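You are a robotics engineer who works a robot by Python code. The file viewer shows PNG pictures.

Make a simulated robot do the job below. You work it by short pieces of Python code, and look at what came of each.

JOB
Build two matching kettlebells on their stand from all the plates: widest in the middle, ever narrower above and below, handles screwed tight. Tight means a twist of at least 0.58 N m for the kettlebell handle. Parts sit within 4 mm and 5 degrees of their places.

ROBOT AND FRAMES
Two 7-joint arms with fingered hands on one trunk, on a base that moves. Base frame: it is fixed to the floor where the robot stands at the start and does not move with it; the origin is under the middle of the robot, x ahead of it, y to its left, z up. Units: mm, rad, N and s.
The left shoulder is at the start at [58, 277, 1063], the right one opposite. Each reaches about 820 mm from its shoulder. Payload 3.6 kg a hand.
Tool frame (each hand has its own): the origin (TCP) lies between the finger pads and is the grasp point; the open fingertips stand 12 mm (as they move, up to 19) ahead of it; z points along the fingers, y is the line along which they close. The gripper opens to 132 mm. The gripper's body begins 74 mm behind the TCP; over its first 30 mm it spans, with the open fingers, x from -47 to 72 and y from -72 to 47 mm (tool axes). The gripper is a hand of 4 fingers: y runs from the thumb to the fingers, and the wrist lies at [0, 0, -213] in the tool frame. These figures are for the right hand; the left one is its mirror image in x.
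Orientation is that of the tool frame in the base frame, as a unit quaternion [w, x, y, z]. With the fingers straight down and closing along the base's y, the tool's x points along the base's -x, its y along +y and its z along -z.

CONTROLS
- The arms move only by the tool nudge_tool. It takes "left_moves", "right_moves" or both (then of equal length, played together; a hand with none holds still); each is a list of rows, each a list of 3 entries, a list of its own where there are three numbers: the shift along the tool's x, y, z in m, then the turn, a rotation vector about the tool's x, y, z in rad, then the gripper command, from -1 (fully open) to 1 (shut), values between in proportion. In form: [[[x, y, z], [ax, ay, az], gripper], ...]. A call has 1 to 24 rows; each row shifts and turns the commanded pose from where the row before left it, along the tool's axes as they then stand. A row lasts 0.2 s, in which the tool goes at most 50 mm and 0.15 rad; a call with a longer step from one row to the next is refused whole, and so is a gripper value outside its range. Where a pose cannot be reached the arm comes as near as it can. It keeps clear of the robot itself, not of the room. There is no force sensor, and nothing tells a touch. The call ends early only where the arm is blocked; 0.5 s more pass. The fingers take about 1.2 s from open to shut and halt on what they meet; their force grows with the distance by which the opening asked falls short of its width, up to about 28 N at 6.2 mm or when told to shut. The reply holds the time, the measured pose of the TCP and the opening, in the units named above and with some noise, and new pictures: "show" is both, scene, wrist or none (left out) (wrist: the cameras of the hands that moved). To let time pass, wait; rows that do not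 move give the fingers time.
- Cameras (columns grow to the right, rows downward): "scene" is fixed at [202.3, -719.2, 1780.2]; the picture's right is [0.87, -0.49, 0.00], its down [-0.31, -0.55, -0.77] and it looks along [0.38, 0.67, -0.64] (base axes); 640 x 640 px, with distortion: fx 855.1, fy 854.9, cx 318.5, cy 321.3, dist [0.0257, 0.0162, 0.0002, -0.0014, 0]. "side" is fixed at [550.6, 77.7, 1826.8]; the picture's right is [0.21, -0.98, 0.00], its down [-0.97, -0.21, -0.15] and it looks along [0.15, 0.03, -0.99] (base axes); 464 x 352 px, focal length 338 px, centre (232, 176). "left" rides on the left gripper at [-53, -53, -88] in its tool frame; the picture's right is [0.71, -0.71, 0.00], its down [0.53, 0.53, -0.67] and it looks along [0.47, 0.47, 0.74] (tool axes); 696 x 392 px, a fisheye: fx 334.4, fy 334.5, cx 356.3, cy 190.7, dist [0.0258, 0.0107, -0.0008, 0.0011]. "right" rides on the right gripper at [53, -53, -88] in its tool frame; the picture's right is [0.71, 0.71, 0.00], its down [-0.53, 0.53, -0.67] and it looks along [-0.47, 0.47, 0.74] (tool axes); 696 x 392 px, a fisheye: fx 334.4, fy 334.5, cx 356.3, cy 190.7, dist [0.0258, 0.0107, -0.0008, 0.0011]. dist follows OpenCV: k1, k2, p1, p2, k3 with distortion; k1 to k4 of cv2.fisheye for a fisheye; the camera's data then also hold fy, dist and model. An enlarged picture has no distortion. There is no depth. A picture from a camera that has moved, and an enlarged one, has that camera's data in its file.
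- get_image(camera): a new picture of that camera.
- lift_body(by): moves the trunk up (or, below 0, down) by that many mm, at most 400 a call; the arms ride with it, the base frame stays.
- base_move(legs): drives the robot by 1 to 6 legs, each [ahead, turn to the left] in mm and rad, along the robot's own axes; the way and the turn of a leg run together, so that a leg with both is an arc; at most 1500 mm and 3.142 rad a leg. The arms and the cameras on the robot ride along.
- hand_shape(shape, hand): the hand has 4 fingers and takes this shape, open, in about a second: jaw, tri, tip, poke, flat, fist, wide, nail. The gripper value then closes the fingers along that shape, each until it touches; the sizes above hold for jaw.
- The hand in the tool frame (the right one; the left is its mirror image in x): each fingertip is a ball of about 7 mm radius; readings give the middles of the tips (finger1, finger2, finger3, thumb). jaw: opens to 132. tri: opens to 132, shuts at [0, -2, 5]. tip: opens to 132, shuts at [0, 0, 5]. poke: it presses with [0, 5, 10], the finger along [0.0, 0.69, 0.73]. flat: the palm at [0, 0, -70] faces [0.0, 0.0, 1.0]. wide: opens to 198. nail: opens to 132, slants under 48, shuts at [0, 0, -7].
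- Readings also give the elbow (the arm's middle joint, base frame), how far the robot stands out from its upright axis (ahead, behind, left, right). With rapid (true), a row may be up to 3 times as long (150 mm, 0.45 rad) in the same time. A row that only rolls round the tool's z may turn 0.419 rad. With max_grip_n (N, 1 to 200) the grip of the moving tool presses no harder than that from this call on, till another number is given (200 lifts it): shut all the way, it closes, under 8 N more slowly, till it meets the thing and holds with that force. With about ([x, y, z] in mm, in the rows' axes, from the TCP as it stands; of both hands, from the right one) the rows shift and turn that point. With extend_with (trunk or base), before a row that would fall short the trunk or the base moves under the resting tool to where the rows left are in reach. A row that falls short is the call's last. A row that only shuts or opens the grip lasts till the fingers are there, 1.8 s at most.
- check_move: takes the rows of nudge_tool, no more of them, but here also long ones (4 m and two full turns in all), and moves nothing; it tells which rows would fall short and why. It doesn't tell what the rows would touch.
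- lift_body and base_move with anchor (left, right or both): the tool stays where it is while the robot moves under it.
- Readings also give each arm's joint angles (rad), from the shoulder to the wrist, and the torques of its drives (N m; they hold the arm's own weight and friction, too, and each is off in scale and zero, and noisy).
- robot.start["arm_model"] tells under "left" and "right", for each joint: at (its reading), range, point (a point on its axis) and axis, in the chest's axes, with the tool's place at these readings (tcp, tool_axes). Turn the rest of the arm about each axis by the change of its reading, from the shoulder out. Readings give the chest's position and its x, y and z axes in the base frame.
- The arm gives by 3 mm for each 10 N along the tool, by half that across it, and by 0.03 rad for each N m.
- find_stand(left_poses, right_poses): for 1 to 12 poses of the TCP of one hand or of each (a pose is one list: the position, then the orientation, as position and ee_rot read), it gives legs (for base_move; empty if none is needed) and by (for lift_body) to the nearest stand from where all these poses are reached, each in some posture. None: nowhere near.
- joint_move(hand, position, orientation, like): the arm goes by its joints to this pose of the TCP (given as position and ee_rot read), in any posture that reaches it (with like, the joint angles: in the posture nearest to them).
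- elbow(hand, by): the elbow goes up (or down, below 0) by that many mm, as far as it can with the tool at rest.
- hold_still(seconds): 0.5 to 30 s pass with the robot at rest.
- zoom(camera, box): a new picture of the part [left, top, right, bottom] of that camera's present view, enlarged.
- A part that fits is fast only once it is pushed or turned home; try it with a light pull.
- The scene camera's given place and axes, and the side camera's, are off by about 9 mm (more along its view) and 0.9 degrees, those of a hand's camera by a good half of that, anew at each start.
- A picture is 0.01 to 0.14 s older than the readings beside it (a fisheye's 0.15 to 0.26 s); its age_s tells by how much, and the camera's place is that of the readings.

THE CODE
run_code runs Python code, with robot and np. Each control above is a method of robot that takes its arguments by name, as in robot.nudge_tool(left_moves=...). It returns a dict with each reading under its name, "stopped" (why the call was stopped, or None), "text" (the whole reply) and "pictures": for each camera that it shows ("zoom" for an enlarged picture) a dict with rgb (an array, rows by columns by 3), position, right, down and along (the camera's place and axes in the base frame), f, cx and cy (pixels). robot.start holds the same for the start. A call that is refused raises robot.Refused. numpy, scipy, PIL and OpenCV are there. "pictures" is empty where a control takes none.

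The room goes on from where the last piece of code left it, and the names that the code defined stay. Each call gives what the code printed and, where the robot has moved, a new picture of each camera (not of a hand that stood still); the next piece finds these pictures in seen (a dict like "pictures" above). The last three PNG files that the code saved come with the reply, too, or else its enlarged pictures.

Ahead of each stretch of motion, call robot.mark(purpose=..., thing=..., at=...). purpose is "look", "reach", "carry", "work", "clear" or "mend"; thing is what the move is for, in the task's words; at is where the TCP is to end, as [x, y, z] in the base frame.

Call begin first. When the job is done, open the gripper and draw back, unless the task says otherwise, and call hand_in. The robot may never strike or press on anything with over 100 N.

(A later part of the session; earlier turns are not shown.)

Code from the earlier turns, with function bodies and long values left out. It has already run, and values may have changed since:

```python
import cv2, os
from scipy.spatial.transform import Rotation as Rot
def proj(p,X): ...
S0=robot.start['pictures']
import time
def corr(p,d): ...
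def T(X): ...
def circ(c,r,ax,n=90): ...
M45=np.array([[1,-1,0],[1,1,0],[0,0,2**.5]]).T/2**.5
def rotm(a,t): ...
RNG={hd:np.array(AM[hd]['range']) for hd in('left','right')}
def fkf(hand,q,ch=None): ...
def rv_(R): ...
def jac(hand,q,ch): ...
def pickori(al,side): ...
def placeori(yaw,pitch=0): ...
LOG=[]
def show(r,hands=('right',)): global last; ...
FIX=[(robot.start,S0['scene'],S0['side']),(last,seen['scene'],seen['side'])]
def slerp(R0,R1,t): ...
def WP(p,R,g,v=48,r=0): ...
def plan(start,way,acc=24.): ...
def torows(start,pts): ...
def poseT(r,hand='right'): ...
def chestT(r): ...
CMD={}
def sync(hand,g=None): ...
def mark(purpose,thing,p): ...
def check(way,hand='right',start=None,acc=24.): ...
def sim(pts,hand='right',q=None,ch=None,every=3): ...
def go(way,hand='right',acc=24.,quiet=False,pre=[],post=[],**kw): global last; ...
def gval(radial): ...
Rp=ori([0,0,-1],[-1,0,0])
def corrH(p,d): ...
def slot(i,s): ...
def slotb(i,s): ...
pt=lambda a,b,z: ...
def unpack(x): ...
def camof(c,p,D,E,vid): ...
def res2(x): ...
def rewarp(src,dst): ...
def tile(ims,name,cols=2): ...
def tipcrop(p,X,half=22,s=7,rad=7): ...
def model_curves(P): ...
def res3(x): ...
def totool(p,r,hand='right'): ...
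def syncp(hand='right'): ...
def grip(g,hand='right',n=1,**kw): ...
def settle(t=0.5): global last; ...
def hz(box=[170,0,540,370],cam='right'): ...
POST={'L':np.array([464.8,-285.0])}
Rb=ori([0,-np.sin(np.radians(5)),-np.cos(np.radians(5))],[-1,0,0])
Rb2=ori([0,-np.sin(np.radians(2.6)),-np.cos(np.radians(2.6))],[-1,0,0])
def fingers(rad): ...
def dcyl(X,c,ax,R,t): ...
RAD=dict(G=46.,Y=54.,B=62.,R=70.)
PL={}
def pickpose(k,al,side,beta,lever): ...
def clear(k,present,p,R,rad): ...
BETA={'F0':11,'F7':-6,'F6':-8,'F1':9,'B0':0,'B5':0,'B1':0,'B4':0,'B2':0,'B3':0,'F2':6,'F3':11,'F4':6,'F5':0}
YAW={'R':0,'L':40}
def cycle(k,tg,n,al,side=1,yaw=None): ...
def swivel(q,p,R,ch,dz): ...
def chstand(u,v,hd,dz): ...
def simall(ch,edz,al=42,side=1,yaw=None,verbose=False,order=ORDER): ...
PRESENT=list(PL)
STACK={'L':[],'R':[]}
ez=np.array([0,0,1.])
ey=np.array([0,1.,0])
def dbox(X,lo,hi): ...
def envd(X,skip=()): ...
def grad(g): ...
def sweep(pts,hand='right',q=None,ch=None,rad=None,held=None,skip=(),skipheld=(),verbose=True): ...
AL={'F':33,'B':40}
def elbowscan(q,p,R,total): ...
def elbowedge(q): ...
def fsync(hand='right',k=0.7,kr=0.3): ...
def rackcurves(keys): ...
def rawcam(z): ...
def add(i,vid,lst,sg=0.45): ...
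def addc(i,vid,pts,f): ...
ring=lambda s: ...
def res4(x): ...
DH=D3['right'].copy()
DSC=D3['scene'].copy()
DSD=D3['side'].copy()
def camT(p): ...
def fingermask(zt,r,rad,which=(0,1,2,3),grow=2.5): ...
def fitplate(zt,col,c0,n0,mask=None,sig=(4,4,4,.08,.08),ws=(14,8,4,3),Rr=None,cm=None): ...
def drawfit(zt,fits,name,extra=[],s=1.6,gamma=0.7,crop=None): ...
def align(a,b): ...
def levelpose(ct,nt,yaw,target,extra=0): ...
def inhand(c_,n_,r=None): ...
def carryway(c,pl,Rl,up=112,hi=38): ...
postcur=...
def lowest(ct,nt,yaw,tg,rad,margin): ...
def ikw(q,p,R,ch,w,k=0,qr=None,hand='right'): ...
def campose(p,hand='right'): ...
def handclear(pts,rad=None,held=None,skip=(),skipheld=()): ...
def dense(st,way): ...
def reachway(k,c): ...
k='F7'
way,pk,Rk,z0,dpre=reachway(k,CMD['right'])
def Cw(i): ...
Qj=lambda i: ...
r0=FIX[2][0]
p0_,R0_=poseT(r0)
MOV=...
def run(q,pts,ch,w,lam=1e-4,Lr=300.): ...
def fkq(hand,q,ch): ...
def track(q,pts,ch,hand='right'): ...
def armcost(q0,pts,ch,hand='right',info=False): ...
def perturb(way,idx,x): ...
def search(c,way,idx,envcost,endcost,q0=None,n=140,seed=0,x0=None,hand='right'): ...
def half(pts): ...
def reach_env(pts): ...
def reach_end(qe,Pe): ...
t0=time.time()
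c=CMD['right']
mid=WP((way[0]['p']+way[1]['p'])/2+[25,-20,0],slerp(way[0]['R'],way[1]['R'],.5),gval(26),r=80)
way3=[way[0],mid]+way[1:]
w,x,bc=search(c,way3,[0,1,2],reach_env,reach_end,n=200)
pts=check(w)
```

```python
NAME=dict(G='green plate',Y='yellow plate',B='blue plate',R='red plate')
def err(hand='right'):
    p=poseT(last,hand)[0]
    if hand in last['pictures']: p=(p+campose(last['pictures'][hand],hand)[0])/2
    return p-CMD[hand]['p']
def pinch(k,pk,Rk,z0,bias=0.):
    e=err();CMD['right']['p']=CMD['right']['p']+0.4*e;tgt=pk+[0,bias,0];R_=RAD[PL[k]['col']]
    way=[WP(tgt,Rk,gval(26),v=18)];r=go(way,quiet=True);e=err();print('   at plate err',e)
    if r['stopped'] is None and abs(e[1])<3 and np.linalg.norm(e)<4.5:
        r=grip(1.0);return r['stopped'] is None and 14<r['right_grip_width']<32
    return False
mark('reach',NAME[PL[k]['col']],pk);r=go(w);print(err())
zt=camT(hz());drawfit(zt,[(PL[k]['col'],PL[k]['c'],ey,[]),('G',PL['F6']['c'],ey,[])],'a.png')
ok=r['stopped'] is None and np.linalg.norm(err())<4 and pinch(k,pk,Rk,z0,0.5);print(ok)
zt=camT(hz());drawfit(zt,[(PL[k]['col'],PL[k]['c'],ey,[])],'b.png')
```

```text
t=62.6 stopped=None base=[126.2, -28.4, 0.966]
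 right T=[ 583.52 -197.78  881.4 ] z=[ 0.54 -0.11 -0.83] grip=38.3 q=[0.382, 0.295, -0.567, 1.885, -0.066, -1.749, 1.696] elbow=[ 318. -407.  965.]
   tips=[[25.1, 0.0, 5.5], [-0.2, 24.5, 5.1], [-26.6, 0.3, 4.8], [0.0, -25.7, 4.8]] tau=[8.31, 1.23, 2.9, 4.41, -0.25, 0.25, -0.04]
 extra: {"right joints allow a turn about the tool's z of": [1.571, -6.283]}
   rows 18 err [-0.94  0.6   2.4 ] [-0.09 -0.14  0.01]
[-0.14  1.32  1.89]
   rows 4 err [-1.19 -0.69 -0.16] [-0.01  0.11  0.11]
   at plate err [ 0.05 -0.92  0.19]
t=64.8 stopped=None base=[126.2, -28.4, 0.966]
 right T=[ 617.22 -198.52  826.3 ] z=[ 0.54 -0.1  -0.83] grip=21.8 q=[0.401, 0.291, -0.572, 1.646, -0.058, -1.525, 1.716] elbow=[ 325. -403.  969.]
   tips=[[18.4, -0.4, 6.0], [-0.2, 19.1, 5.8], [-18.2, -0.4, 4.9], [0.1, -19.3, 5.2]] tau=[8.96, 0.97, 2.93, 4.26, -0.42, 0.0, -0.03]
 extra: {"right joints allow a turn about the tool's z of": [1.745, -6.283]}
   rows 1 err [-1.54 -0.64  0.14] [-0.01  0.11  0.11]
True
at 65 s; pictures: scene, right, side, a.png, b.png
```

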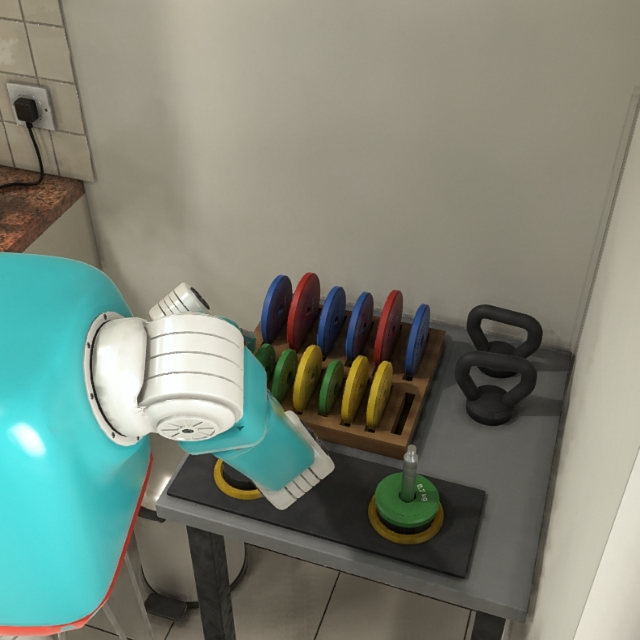

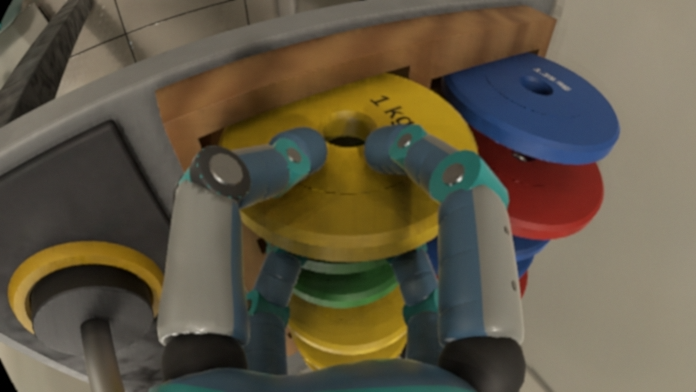

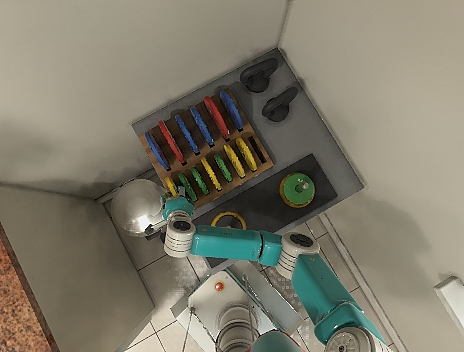

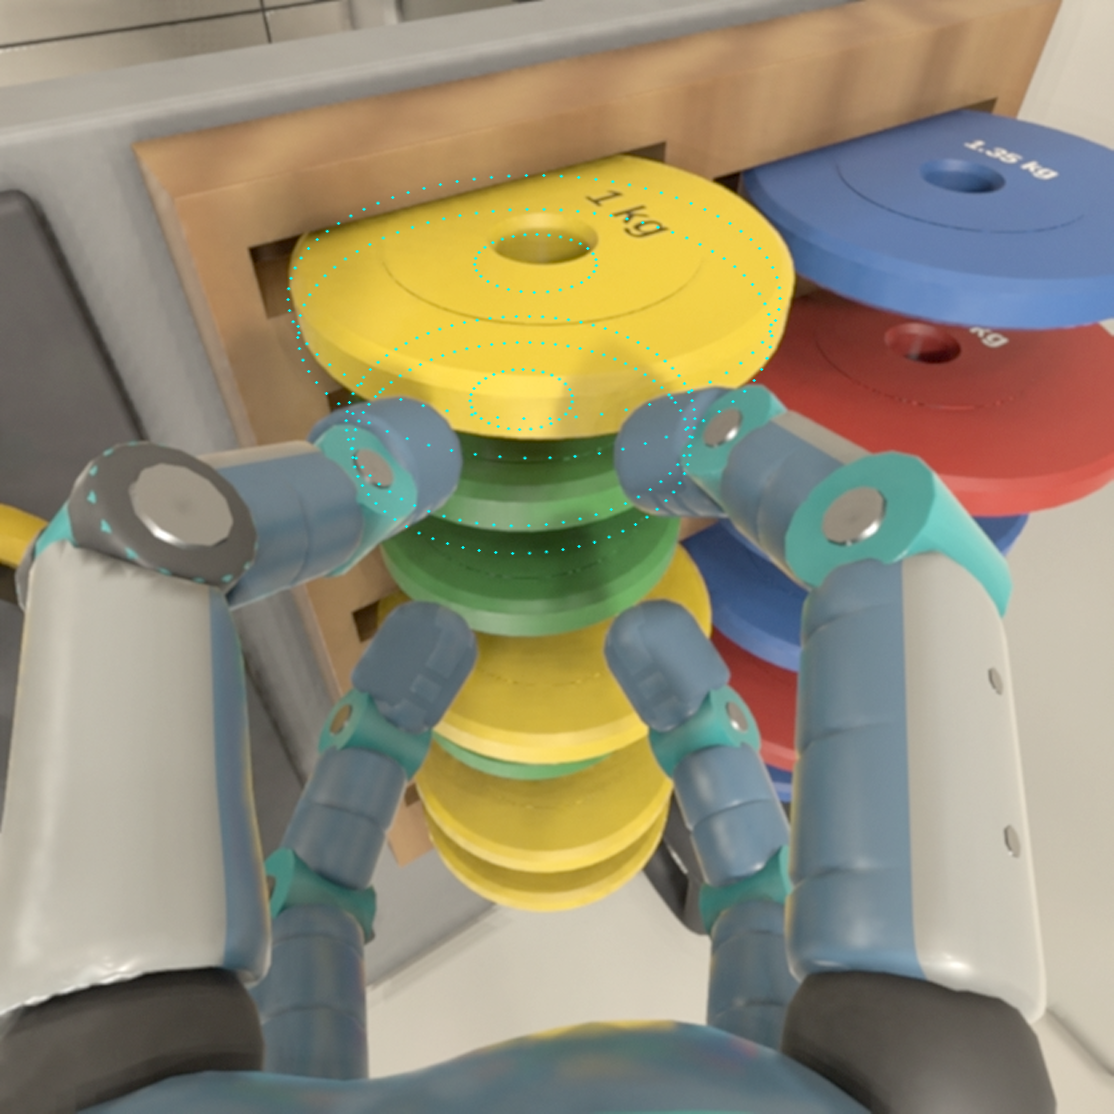

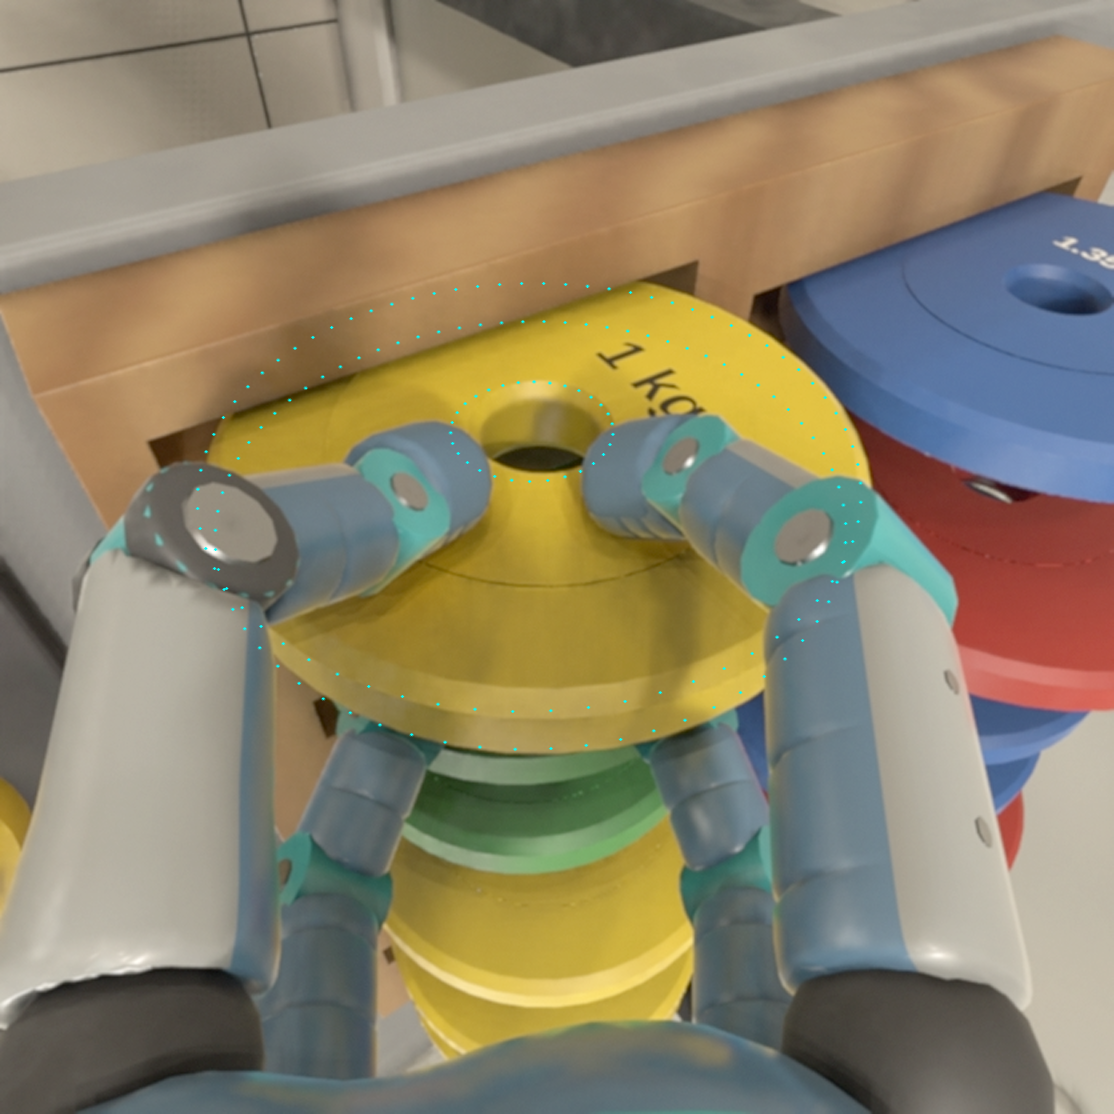

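```python
SAG=dict(G=2.5,Y=4,B=5.5,R=7)
def nominal(col): s=np.radians(SAG[col]);return M45@np.array([0-25*np.sin(s)*.7,0,30.]),M45@np.array([np.cos(s),0,np.sin(s)])
def carryplan(k,tg,n=170,seed=0,yaw=None):
    col=PL[k]['col'];ct,nt=nominal(col);c=CMD['right'];yaw=YAW[tg] if yaw is None else yaw;R_=RAD[col]
    pl,Rl=levelpose(ct,nt,yaw,np.r_[POST[tg],914]);up=(925 if k[0]=='F' else 960)-PL[k]['c'][2]
    w1=WP(c['p']+[-12,0,up],slerp(c['R'],Rl,.08),1,v=42,r=45);w3=WP(pl+[10,0,38],slerp(c['R'],Rl,.92),1,v=46,r=30)
    w2=WP((w1['p']+w3['p'])/2+[0,0,12],slerp(c['R'],Rl,.5),1,v=46,r=70)
    way=[WP(c['p']+[0,0,42],c['R'],1,v=22,r=14),w1,w2,w3,WP(pl,Rl,1,v=20)]
    def env(pts):
        H=half(pts);i0=next(i for i,(p,R,g) in enumerate(H) if p[2]>c['p'][2]+50)
        b=handclear(H[i0:-2],rad=16,held=(ct,nt,R_));return sum(max(0,(16 if 'post' in kk else 14 if kk.replace('pl','') in PL else 12)-v) for kk,v in b.items())*1.2
    end=lambda qe,Pe:10*max(0,.35-qe[1])+10*max(0,qe[1]-.85)+8*max(0,abs(qe[4])-1.9)
    w,x,bc=search(c,way,[1,2,3],env,end,n=n,seed=seed);pts=check(w);print('  cost',round(bc,1),x);inf=armcost(np.array(last['right_joint angles']),pts,chestT(last),info=True);print('  ',inf)
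    _,bad,ev,b=sweep(pts[3:],q=track(np.array(last['right_joint angles']),pts[:3],chestT(last))[0][-1],rad=16,held=(ct,nt,R_))
    good=(not bad) and inf['edge']>-716 and inf['margin'].min()>.08 and inf['torso']>8 and b[0][1][0]>7
    return w,ct,nt,pl,good
def measure(col,ct,nt,tg,name='a.png',ws=(24,14,8,4,3),cm=None):
    raw=robot.zoom(camera='right',box=[170,0,540,370])['pictures']['zoom'];p,R=campose(raw);zt=camT(corrH(raw,DH))
    X,rs=fingers(13);m=np.zeros(zt['rgb'].shape[:2],np.uint8)
    for f in (0,3):
        for x,rr in zip(X[21*f:21*f+21],rs[21*f:21*f+21]):
            w=p+R@x;d=(w-zt['position'])@zt['along']
            if d>8: cv2.circle(m,tuple(int(v) for v in proj(zt,w)),int((rr+2.5)*zt['f']/d),1,-1)
    m[int(.9*len(m)):]=1
    c_,n_,E,info=fitplate(zt,col,p+R@ct,R@nt,m,sig=(4,4,4,.12,.12),ws=ws,cm=cm);ct2,nt2=R.T@(c_-p),R.T@n_
    print('  plate',c_,'normal',np.degrees(np.arcsin(n_[:2])),'in hand',M45.T@ct2,np.degrees(np.arcsin((M45.T@nt2)[1:])),info,'cam err',p-CMD['right']['p'])
    drawfit(zt,[(col,c_,n_,E)],name,postcur(tg),crop=(60,150,1060,950));return ct2,nt2,c_,n_,p,R
def sideview(tg,fits,name='b.png'):
    s=camT(corr(S0['side'],DSD));u_,v_=proj(s,np.r_[POST[tg],900]);zs=camT(corr(robot.zoom(camera='side',box=[int(u_-40),int(v_-30),int(u_+40),int(v_+30)])['pictures']['zoom'],DSD));drawfit(zs,fits,name,postcur(tg),2)
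def carry(k,tg,w,pl):
    c=CMD['right'];mark('carry',NAME[PL[k]['col']],np.r_[pl[:2],805+14*len(STACK[tg])]);r=go(w,pre=[(c['p'],c['R'],1.0)]);settle();print('  tips',last['right_fingertips'],last['right_grip_width']);return r
PRESENT.remove(k);tg='R';w,ct,nt,pl,good=carryplan(k,tg);print(good)
if good:
    carry(k,tg,w,pl);ct,nt,c_,n_,pc,Rc=measure('Y',ct,nt,tg);sideview(tg,[('Y',c_,n_,[])])
```

```text
18 rows: every row is in reach
  cost 10.2 [-0.04  0.72  0.44 -0.1  -0.49 -0.05  0.76 -0.35 -1.4   0.27 -0.1  -0.14 -0.13  0.26 -0.51 -0.22 -0.03 -0.07]
   {'margin': array([0.3 , 0.69, 2.01, 0.18, 2.42, 0.26, 0.6 ]), 'edge': -618, 'torso': 72, 'arm': 64, 'dqmax': np.float64(0.23), 'qend': array([-0.83,  0.35,  0.15,  1.95,  0.44,  0.45,  2.4 ]), 'elbow': array([ -36., -515., 1030.])}
  sweep bad 0 elbow edge v -620 end elbow [ -36. -514. 1029.] jmargin 0.19 4 hand-postR:17@14 plate-F4:25@4 plate-F6:37@2 plate-F5:38@3 plate-F2:46@6 plate-F3:48@5
True
t=69.1 stopped=None base=[126.2, -28.4, 0.966]
 right T=[ 433.53 -534.62  910.1 ] z=[ 1.   -0.    0.07] grip=21.0 q=[-0.831, 0.353, 0.154, 1.937, 0.426, 0.463, 2.416] elbow=[ -34. -513. 1032.]
   tips=[[13.9, -0.1, 5.0], [0.3, 16.6, 4.9], [-17.5, -0.3, 5.3], [-0.2, -13.6, 3.6]] tau=[-1.92, 4.5, 5.47, 8.8, 0.1, 2.87, 0.05]
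 extra: {"right joints allow a turn about the tool's z of": [1.222, -3.316]}
   rows 19 err [-0.76 -0.32 -3.03] [ 0.15  0.22 -0.02]
  tips [[13.9, -0.1, 5.0], [0.3, 16.6, 4.9], [-17.5, -0.3, 5.3], [-0.2, -13.6, 3.6]] 21.0
  plate [ 466.81 -522.13  913.56] normal [-2.38 -0.22] in hand [ -0.17 -13.31  32.2 ] [0.26 1.6 ] (210, 0.45, array([0.2, 0.1, 0.1]), array([0.1, 0.1])) cam err [ 0.39 -1.14 -1.62]
at 70 s; pictures: scene, right, side, a.png, b.png
```

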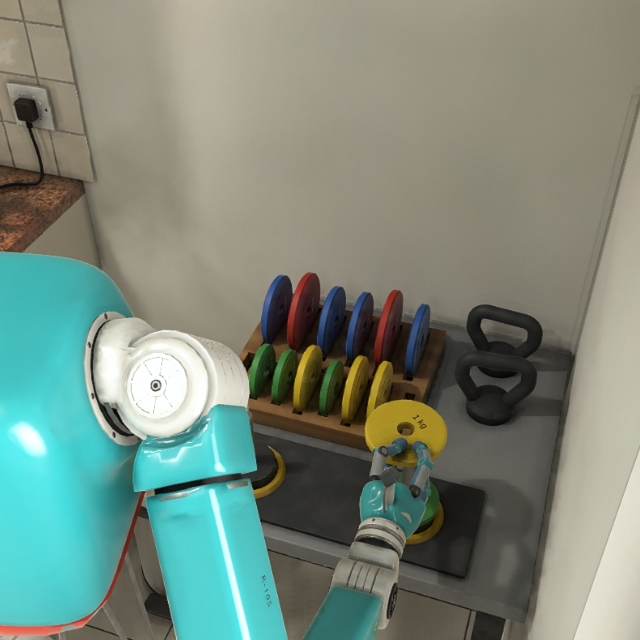

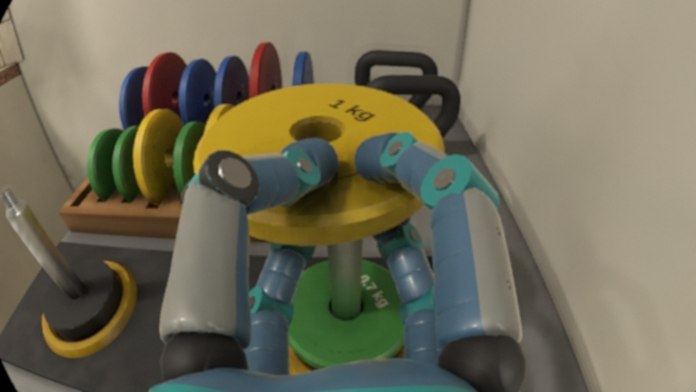

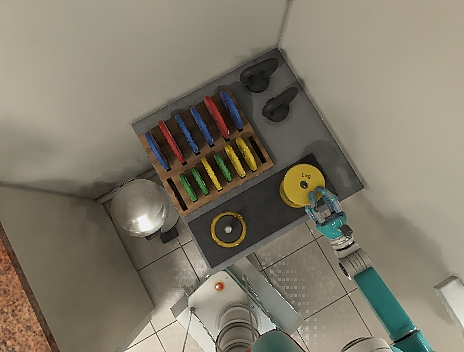

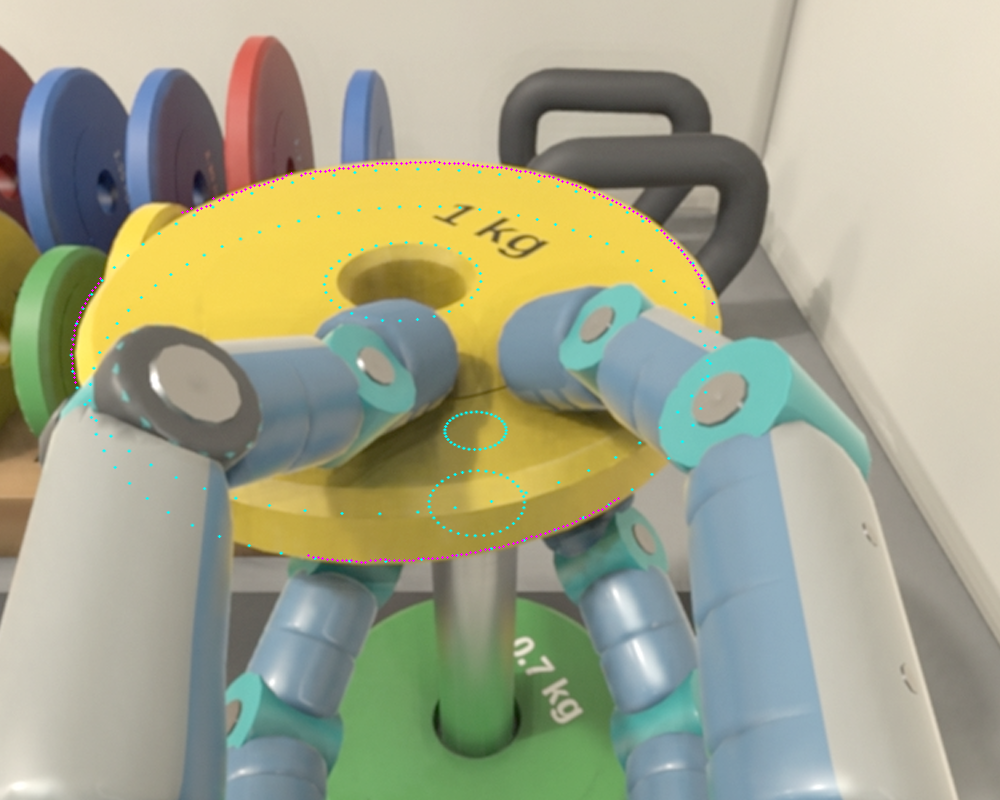

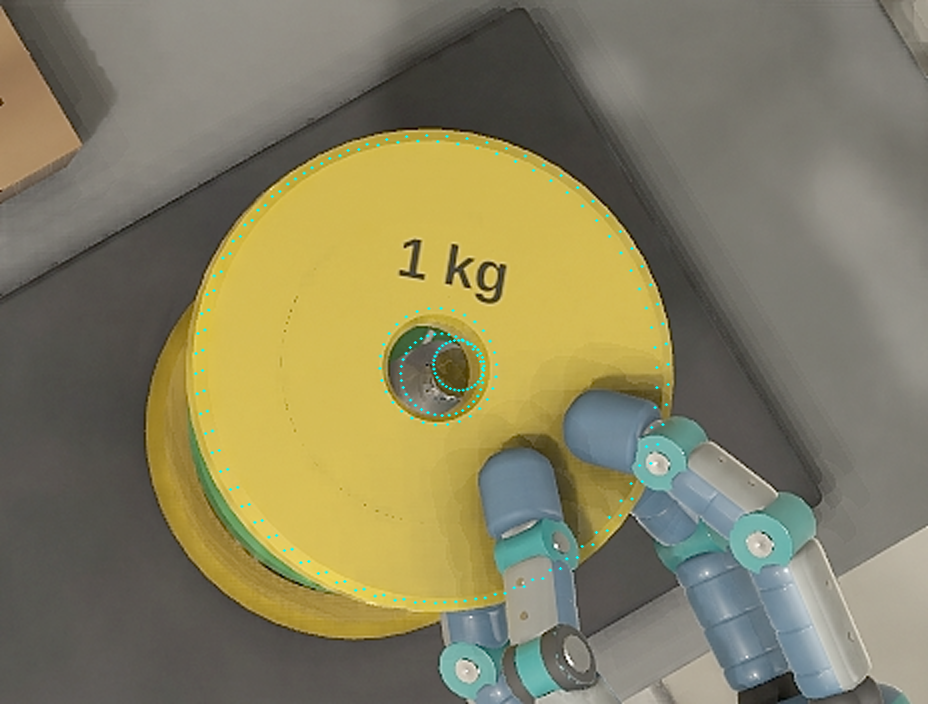

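```python
def thread(col,tg,ct,nt,pc,yaw=None,name='a.png',zmin=0):
    yaw=YAW[tg] if yaw is None else yaw;c=CMD['right'];e=0.6*(pc-c['p'])+0.4*(poseT(last)[0]-c['p']);c['p']=c['p']+e*[.75,.75,.9]
    zrel,m=lowest(ct,nt,yaw,tg,15,4);zrel=max(zrel,zmin);print('  release at',zrel,{k:round(v) for k,v in m.items()})
    P_=lambda zc:levelpose(ct,nt,yaw,np.r_[POST[tg],zc]);p1,R1=P_(904)
    way=[WP(p1,R1,1,v=12)]+([WP(P_(866)[0],R1,1,v=14),WP(P_(zrel)[0],R1,1,v=22)] if zrel<855 else [WP(P_(zrel)[0],R1,1,v=13)])
    pts=plan(c,way);inf=armcost(np.array(last['right_joint angles']),pts,chestT(last),info=True);print('  ',inf)
    p3=P_(zrel)[0];mark('carry',NAME[col],p3);r=go(way,quiet=True);e=err();print('   down err',e,r['right_fingertips'],r['right_joint torques'])
    return r['stopped'] is None and abs(e[2])<2.5 and np.linalg.norm(e[:2])<4
def slideout(col,tg,ct,yaw=None):
    yaw=YAW[tg] if yaw is None else yaw;c=CMD['right'];p3=c['p'].copy();y=np.radians(yaw);d=np.array([np.cos(y),np.sin(y),0]);g_=gval(24)
    below=RAD[STACK[tg][-1]] if STACK[tg] else 40;L=RAD[col]-((M45.T@ct)[2]-5)+8;Lt=max(L,below-((M45.T@ct)[2]-5)+8)+20;mark('clear',NAME[col],p3-d*Lt)
    r=go([WP(p3-d*L*.45,c['R'],g_,v=16,r=5),WP(p3-d*L+[0,0,-4],c['R'],g_,v=20,r=5),WP(p3-d*Lt+[0,0,-1],c['R'],gval(26),v=22)],pre=[(p3,c['R'],g_)],quiet=True)
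    STACK[tg].append(col);return r['stopped'] is None
def stackview(tg,name='b.png'):
    fits=[(cn,np.r_[POST[tg],777.3+14*n],ez,[]) for n,cn in enumerate(STACK[tg])][-1:]
    zt=camT(hz());drawfit(zt,fits,'a.png',postcur(tg),crop=(60,0,1060,800))
    s=camT(corr(S0['scene'],DSC));u_,v_=proj(s,np.r_[POST[tg],815]);zs=camT(corr(robot.zoom(camera='scene',box=[int(u_-70),int(v_-70),int(u_+70),int(v_+70)])['pictures']['zoom'],DSC));drawfit(zs,fits,name,postcur(tg),1.3)
if thread('Y',tg,ct,nt,pc):
    slideout('Y',tg,ct);show(last);stackview(tg)
```

```text
release at 820.0 {'table': 38, 'mat': 30, 'stackL': 185, 'stackR': 3}
   {'margin': array([0.32, 0.77, 2.4 , 0.59, 2.43, 1.35, 0.56]), 'edge': -588, 'torso': 87, 'arm': 110, 'dqmax': np.float64(0.09), 'qend': array([-0.69,  0.37,  0.07,  1.57,  0.38,  0.66,  2.44]), 'elbow': array([   3., -518., 1004.])}
   rows 7 err [-2.25  0.78  1.36] [-0.04 -0.17  0.24]
   down err [-1.61  0.63  2.26] [[13.9, -0.1, 5.0], [0.3, 16.6, 4.9], [-15.6, -0.5, 3.5], [-0.2, -13.6, 3.6]] [0.88, 6.6, 5.45, 7.67, 0.42, 2.57, 0.03]
   rows 5 err [-0.92  0.25  0.16] [ 0.01 -0.12 -0.37]
t=73.8 stopped=None base=[126.2, -28.4, 0.966]
 right T=[ 376.39 -547.36  818.5 ] z=[ 1.   -0.01  0.03] grip=38.6 q=[-0.806, 0.368, 0.03, 1.581, 0.394, 0.78, 2.435] elbow=[ -31. -516. 1029.]
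   tips=[[26.2, 0.5, 5.4], [-0.2, 25.9, 4.5], [-25.2, 0.0, 4.6], [0.8, -25.7, 4.9]] tau=[-5.1, 4.21, 2.22, 2.56, 0.06, 0.67, 0.02]
 extra: {"right joints allow a turn about the tool's z of": [1.047, -3.316]}
at 74 s; pictures: scene, right, side, a.png, b.png
```

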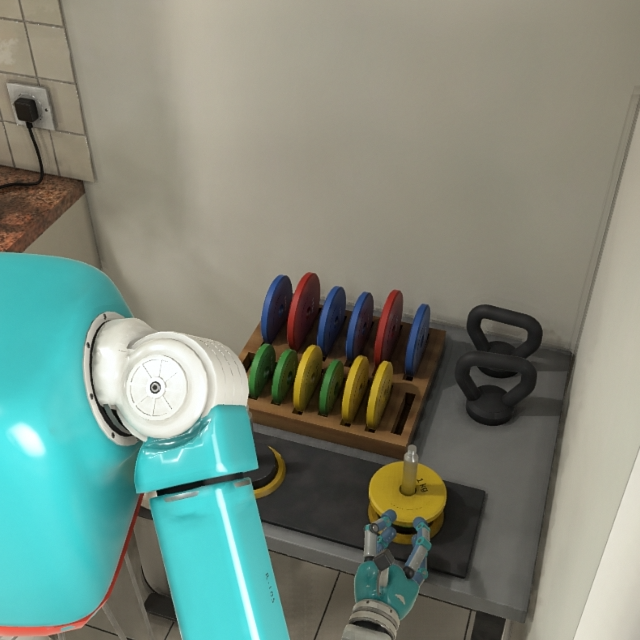

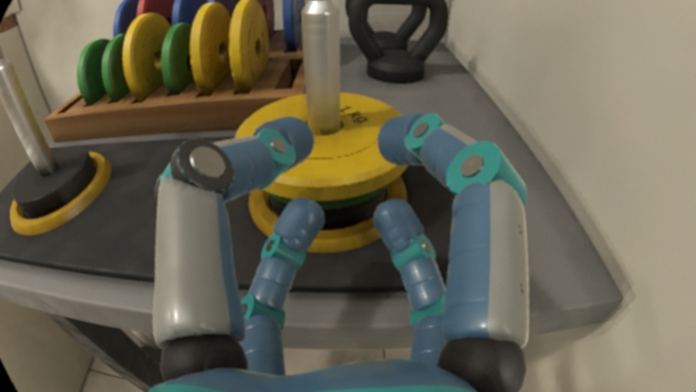

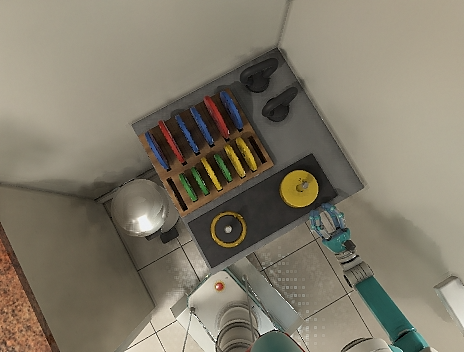

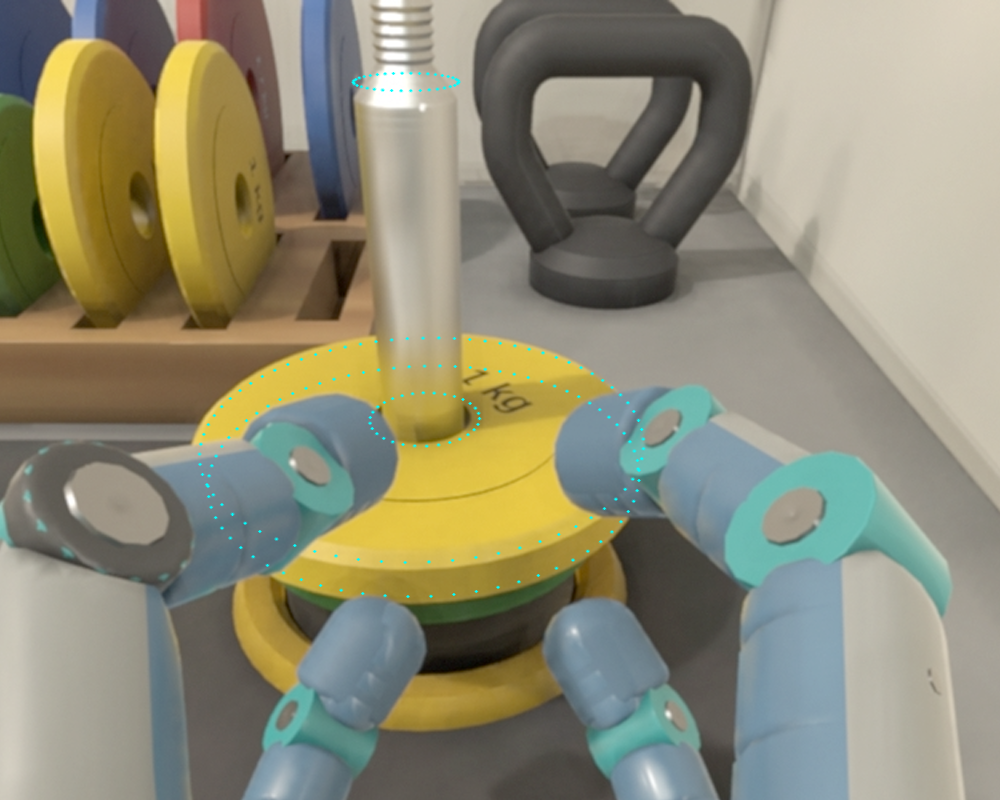

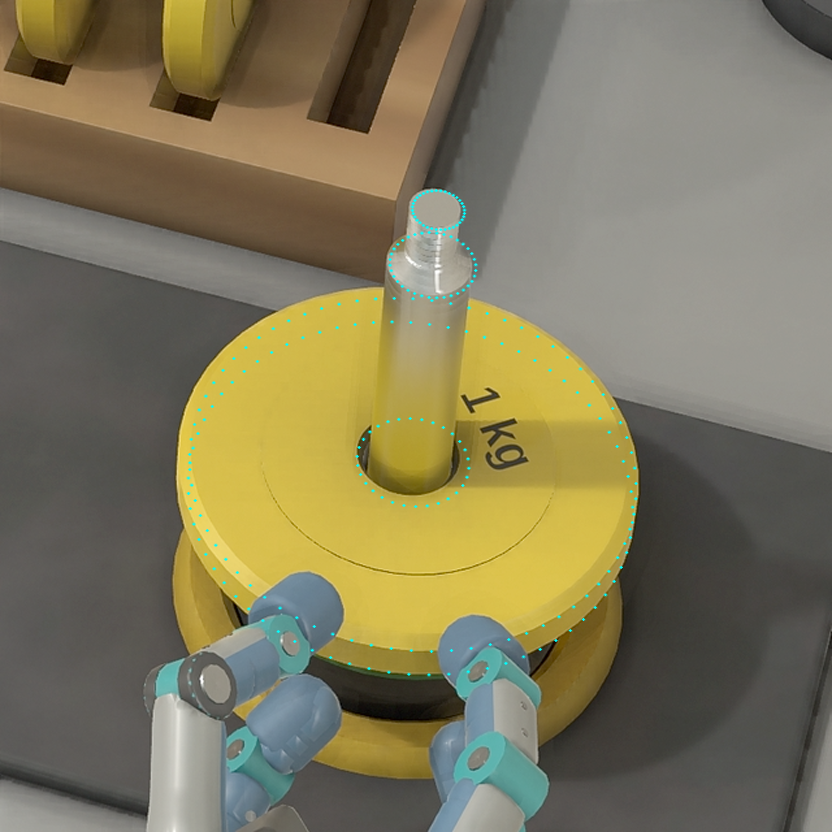

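```python
RAD['Y']=54.5;AL={'F':26,'B':36}
def reachplan(k,n=170,seed=0):
    c=CMD['right'];way,pk,Rk,z0,dpre=reachway(k,c)
    mid=WP((way[0]['p']+way[1]['p'])/2+[25,0,0],slerp(way[0]['R'],way[1]['R'],.5),gval(26),r=80)
    w,x,bc=search(c,[way[0],mid]+way[1:],[0,1,2],reach_env,reach_end,n=n,seed=seed);pts=check(w);inf=armcost(np.array(last['right_joint angles']),pts,chestT(last),info=True);print('  cost',round(bc,1),x,'\n  ',inf)
    _,bad,ev,b=sweep(pts);good=(not bad) and inf['edge']>-716 and inf['margin'].min()>.08 and inf['torso']>8 and b[0][1][0]>7 and inf['qend'][5]<-.4
    return w,pk,Rk,z0,good
def tipr(r=None): return np.round(np.linalg.norm(np.array((r or last)['right_fingertips'])[:,:2],axis=1),1)
def squeeze(n=3):
    for _ in range(n):
        a=tipr().mean();settle();print('   t',last['clock'],tipr(),last['right_grip_width'],[t[2] for t in last['right_fingertips']])
        if abs(tipr().mean()-a)<0.5 and a<16: break
def fetch(k,bias=0,**kw):
    w,pk,Rk,z0,good=reachplan(k,**kw)
    if not good: print('no good path');return False
    mark('reach',NAME[PL[k]['col']],pk);r=go(w,quiet=True);print('   pre err',err(),r['right_joint angles'])
    ok=r['stopped'] is None and np.linalg.norm(err())<4.5 and pinch(k,pk,Rk,z0,bias)
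    if ok: squeeze()
    zt=camT(hz());drawfit(zt,[(PL[k]['col'],PL[k]['c'],ey,[])],'a.png',crop=(60,150,1060,950));return ok
k='F6';print(fetch(k,0.7))
```

```text
16 rows: every row is in reach
  cost 9.2 [ 0.53 -0.07 -0.92 -0.4   0.01  0.28 -0.18  0.35  0.33  0.46  0.4  -0.06  0.67 -0.07 -0.43 -0.03  0.03 -0.35] 
   {'margin': array([0.23, 0.77, 1.95, 0.15, 2.46, 0.26, 0.6 ]), 'edge': -647, 'torso': 84, 'arm': 98, 'dqmax': np.float64(0.23), 'qend': array([ 0.47,  0.49, -0.62,  1.82,  0.22, -1.74,  1.79]), 'elbow': array([ 356., -450., 1000.])}
  sweep bad 0 elbow edge v -645 end elbow [ 356. -450. 1000.] jmargin 0.16 4 hand-stackR:21@0 hand-postR:23@3 hand-F6:26@15 hand-F5:33@15 hand-postL:36@10 hand-F4:43@12
   rows 16 err [ 0.6  -0.48  2.84] [-0.14 -0.33  0.17]
   pre err [ 0.22 -1.36  2.45] [0.473, 0.503, -0.62, 1.845, 0.23, -1.754, 1.794]
   rows 4 err [ 0.72 -1.04  1.58] [-0.1  -0.23  0.01]
   at plate err [ 0.99 -1.16  1.36]
t=79.8 stopped=None base=[126.2, -28.4, 0.966]
 right T=[ 623.02 -238.11  820.2 ] z=[ 0.44 -0.14 -0.89] grip=23.2 q=[0.475, 0.459, -0.642, 1.632, 0.192, -1.567, 1.773] elbow=[ 351. -441.  995.]
   tips=[[18.7, -0.3, 5.0], [0.2, 16.1, 4.9], [-14.9, -0.3, 4.6], [-0.6, -18.2, 5.8]] tau=[10.11, 3.21, 3.73, 3.7, -0.45, -0.21, -0.06]
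 extra: {"right joints allow a turn about the tool's z of": [1.92, -6.109]}
   rows 1 err [1.28 0.2  0.38] [-0.01 -0.1   0.11]
   t 80.3 [18.7 13.5 14.2 16.8] 23.4 [5.0, 4.7, 4.2, 3.4]
   t 80.8 [18.7 13.5 14.2 16.8] 23.4 [5.0, 4.7, 4.2, 3.4]
True
at 81 s; pictures: scene, right, side, a.png
```

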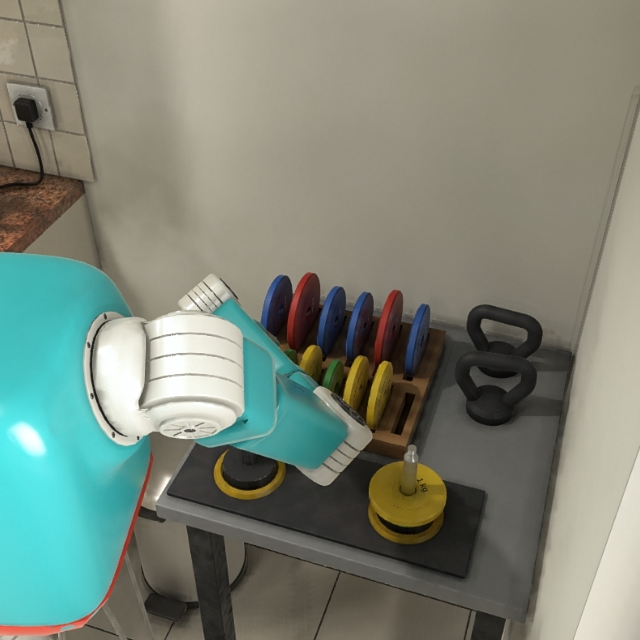

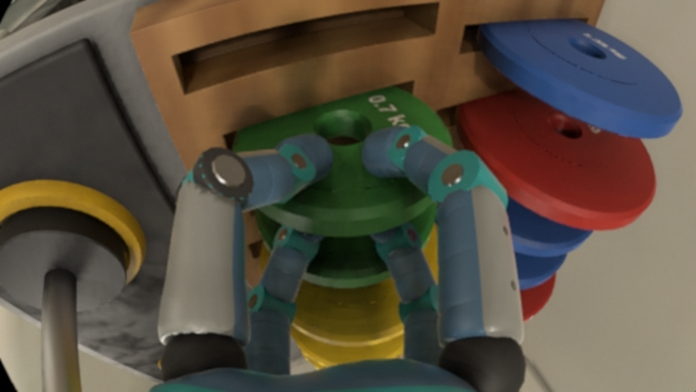

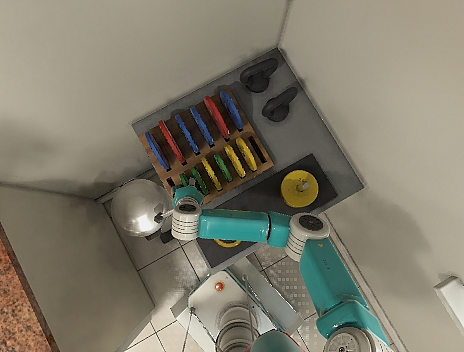

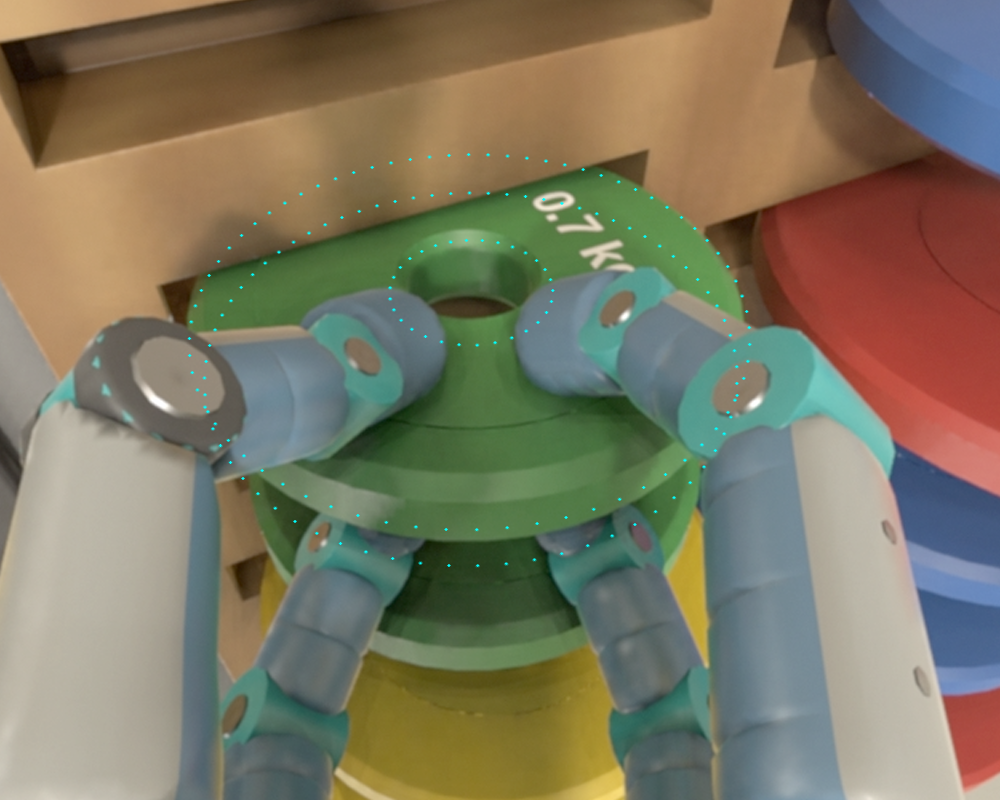

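```python
SAG=dict(G=2.3,Y=2.3,B=3,R=4)
def bring(k,tg,**kw):
    global ct,nt,pc,c_,n_
    if k in PRESENT: PRESENT.remove(k)
    w,ct,nt,pl,good=carryplan(k,tg,**kw)
    if not good: print('no good path');return False
    col=PL[k]['col'];c=CMD['right'];mark('carry',NAME[col],np.r_[pl[:2],805+14*len(STACK[tg])]);r=go(w,quiet=True);settle();print('  tips',tipr(),last['right_grip_width'],last['right_joint angles'])
    ct,nt,c_,n_,pc,Rc=measure(col,ct,nt,tg);sideview(tg,[(col,c_,n_,[])]);return r['stopped'] is None
tg='L';print(bring(k,tg))
```

```text
18 rows: every row is in reach
  cost 10.7 [ 0.74 -0.46  0.76  0.56 -0.45  0.45  0.53  1.01 -0.05 -0.49 -0.61 -0.83  0.83 -0.19  0.5  -0.64 -0.08  0.16]
   {'margin': array([0.58, 0.87, 1.94, 0.15, 2.1 , 0.29, 0.89]), 'edge': -685, 'torso': 98, 'arm': 78, 'dqmax': np.float64(0.25), 'qend': array([-0.51,  0.86, -0.5 ,  2.04,  0.7 ,  0.49,  2.11]), 'elbow': array([  98., -618., 1050.])}
  sweep bad 0 elbow edge v -685 end elbow [ 101. -618. 1049.] jmargin 0.15 4 hand-postL:17@14 plate-F5:34@0 plate-postL:42@13 plate-B4:47@0 plate-F4:60@0 plate-B5:65@0
   rows 18 err [-0.92  1.19 -1.1 ] [-0.01  0.19  0.08]
  tips [17.1 15.8 14.2 16. ] 23.4 [-0.515, 0.846, -0.485, 2.047, 0.693, 0.468, 2.115]
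  plate [ 462.95 -283.    915.47] normal [-1.72 -2.75] in hand [ 1.16 -2.92 29.52] [ 0.98 -1.02] (201, 0.49, array([0.2, 0.2, 0.1]), array([0.2, 0.2])) cam err [ 0.97 -0.32 -0.26]
True
at 86 s; pictures: scene, right, side, a.png, b.png
```

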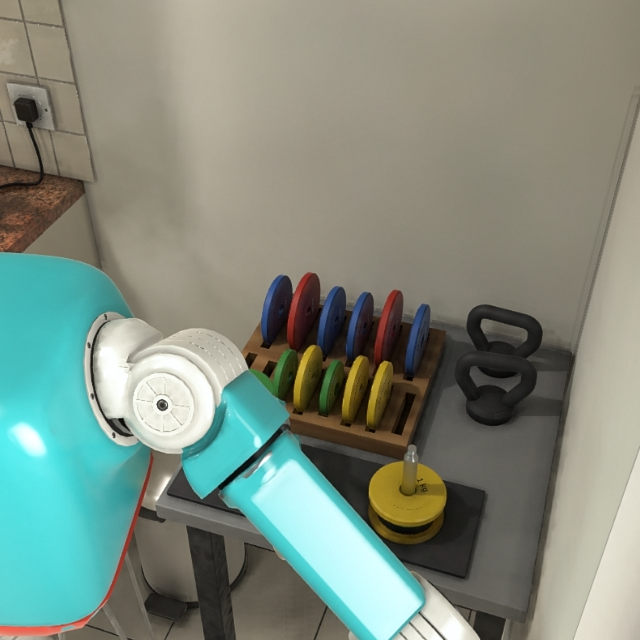

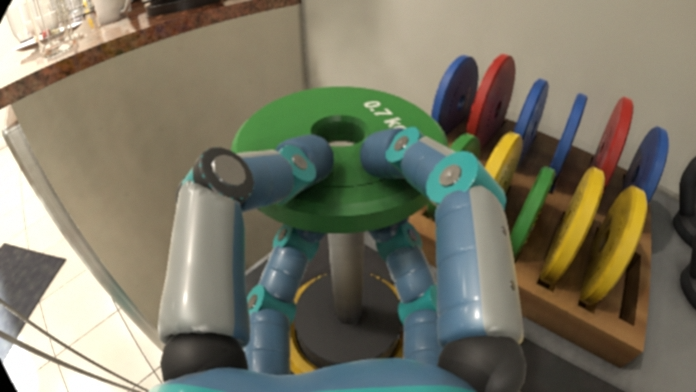

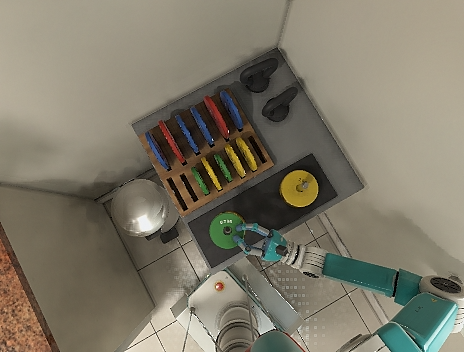

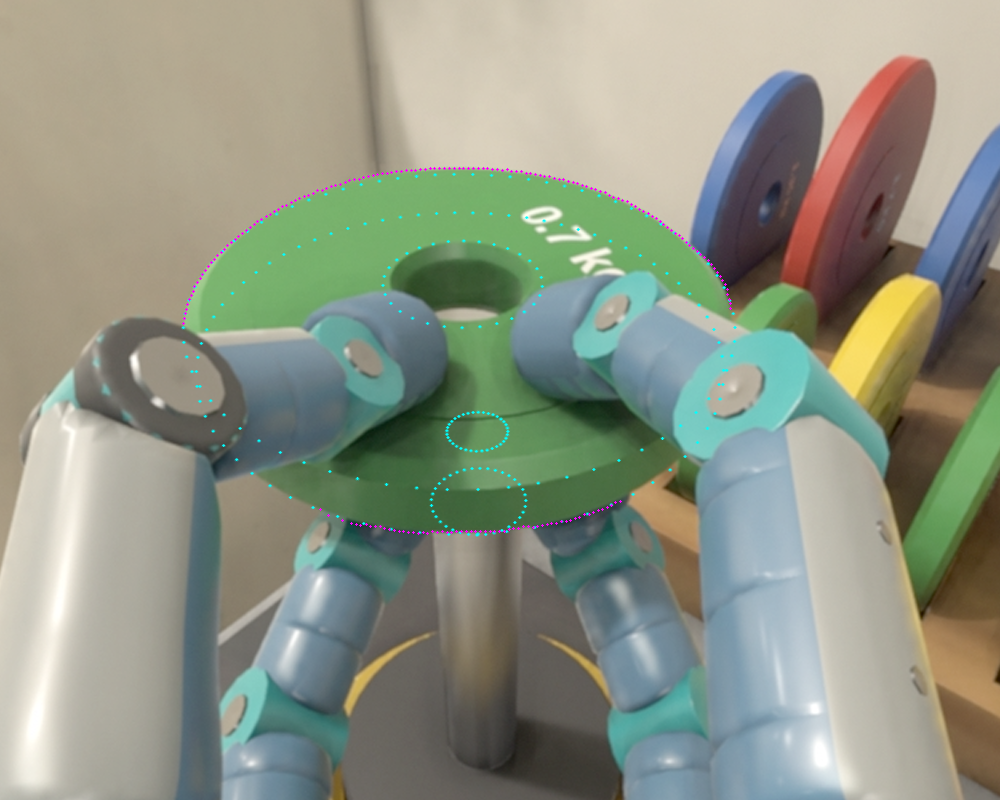

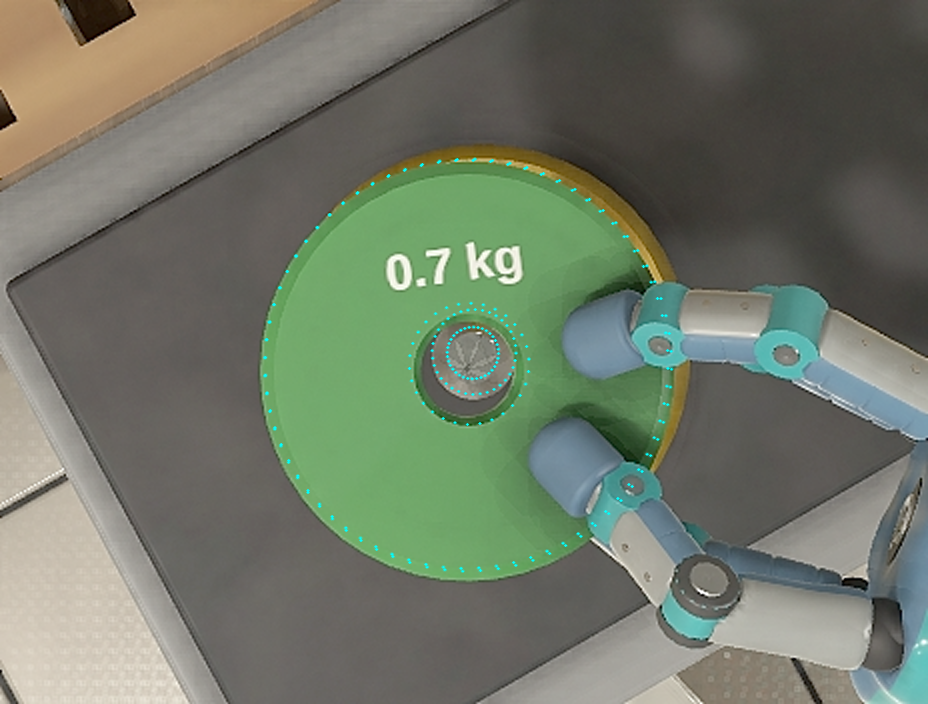

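```python
def put(k,tg):
    col=PL[k]['col']
    if thread(col,tg,ct,nt,pc):
        ok=slideout(col,tg,ct);print('  out',ok,last['right_joint angles'],T(last['right_elbow']).round());stackview(tg);return ok
    print('threading not clean');stackview(tg);return False
print(put(k,tg))
```

```text
release at 804.0 {'table': 20, 'mat': 15, 'stackL': 4, 'stackR': 93}
   {'margin': array([0.64, 1.15, 1.89, 0.47, 2.16, 1.34, 0.81]), 'edge': -683, 'torso': 145, 'arm': 55, 'dqmax': np.float64(0.09), 'qend': array([-0.34,  0.75, -0.68,  1.63,  0.59,  0.67,  2.19]), 'elbow': array([ 130., -586., 1009.])}
   rows 8 err [-0.69  2.17  1.59] [-0.09  0.05  0.1 ]
   down err [-0.43  1.35  1.48] [[17.1, -0.7, 4.9], [0.5, 15.8, 4.3], [-14.2, -0.1, 4.2], [0.0, -16.5, 3.1]] [1.48, 5.19, 3.75, 6.65, -0.09, 2.22, -0.07]
   rows 4 err [-3.15  0.34  0.69] [-0.01 -0.13  0.09]
  out True [-0.449, 0.806, -0.67, 1.646, 0.56, 0.768, 2.211] [ 104. -605. 1030.]
True
at 91 s; pictures: scene, right, side, a.png, b.png
```

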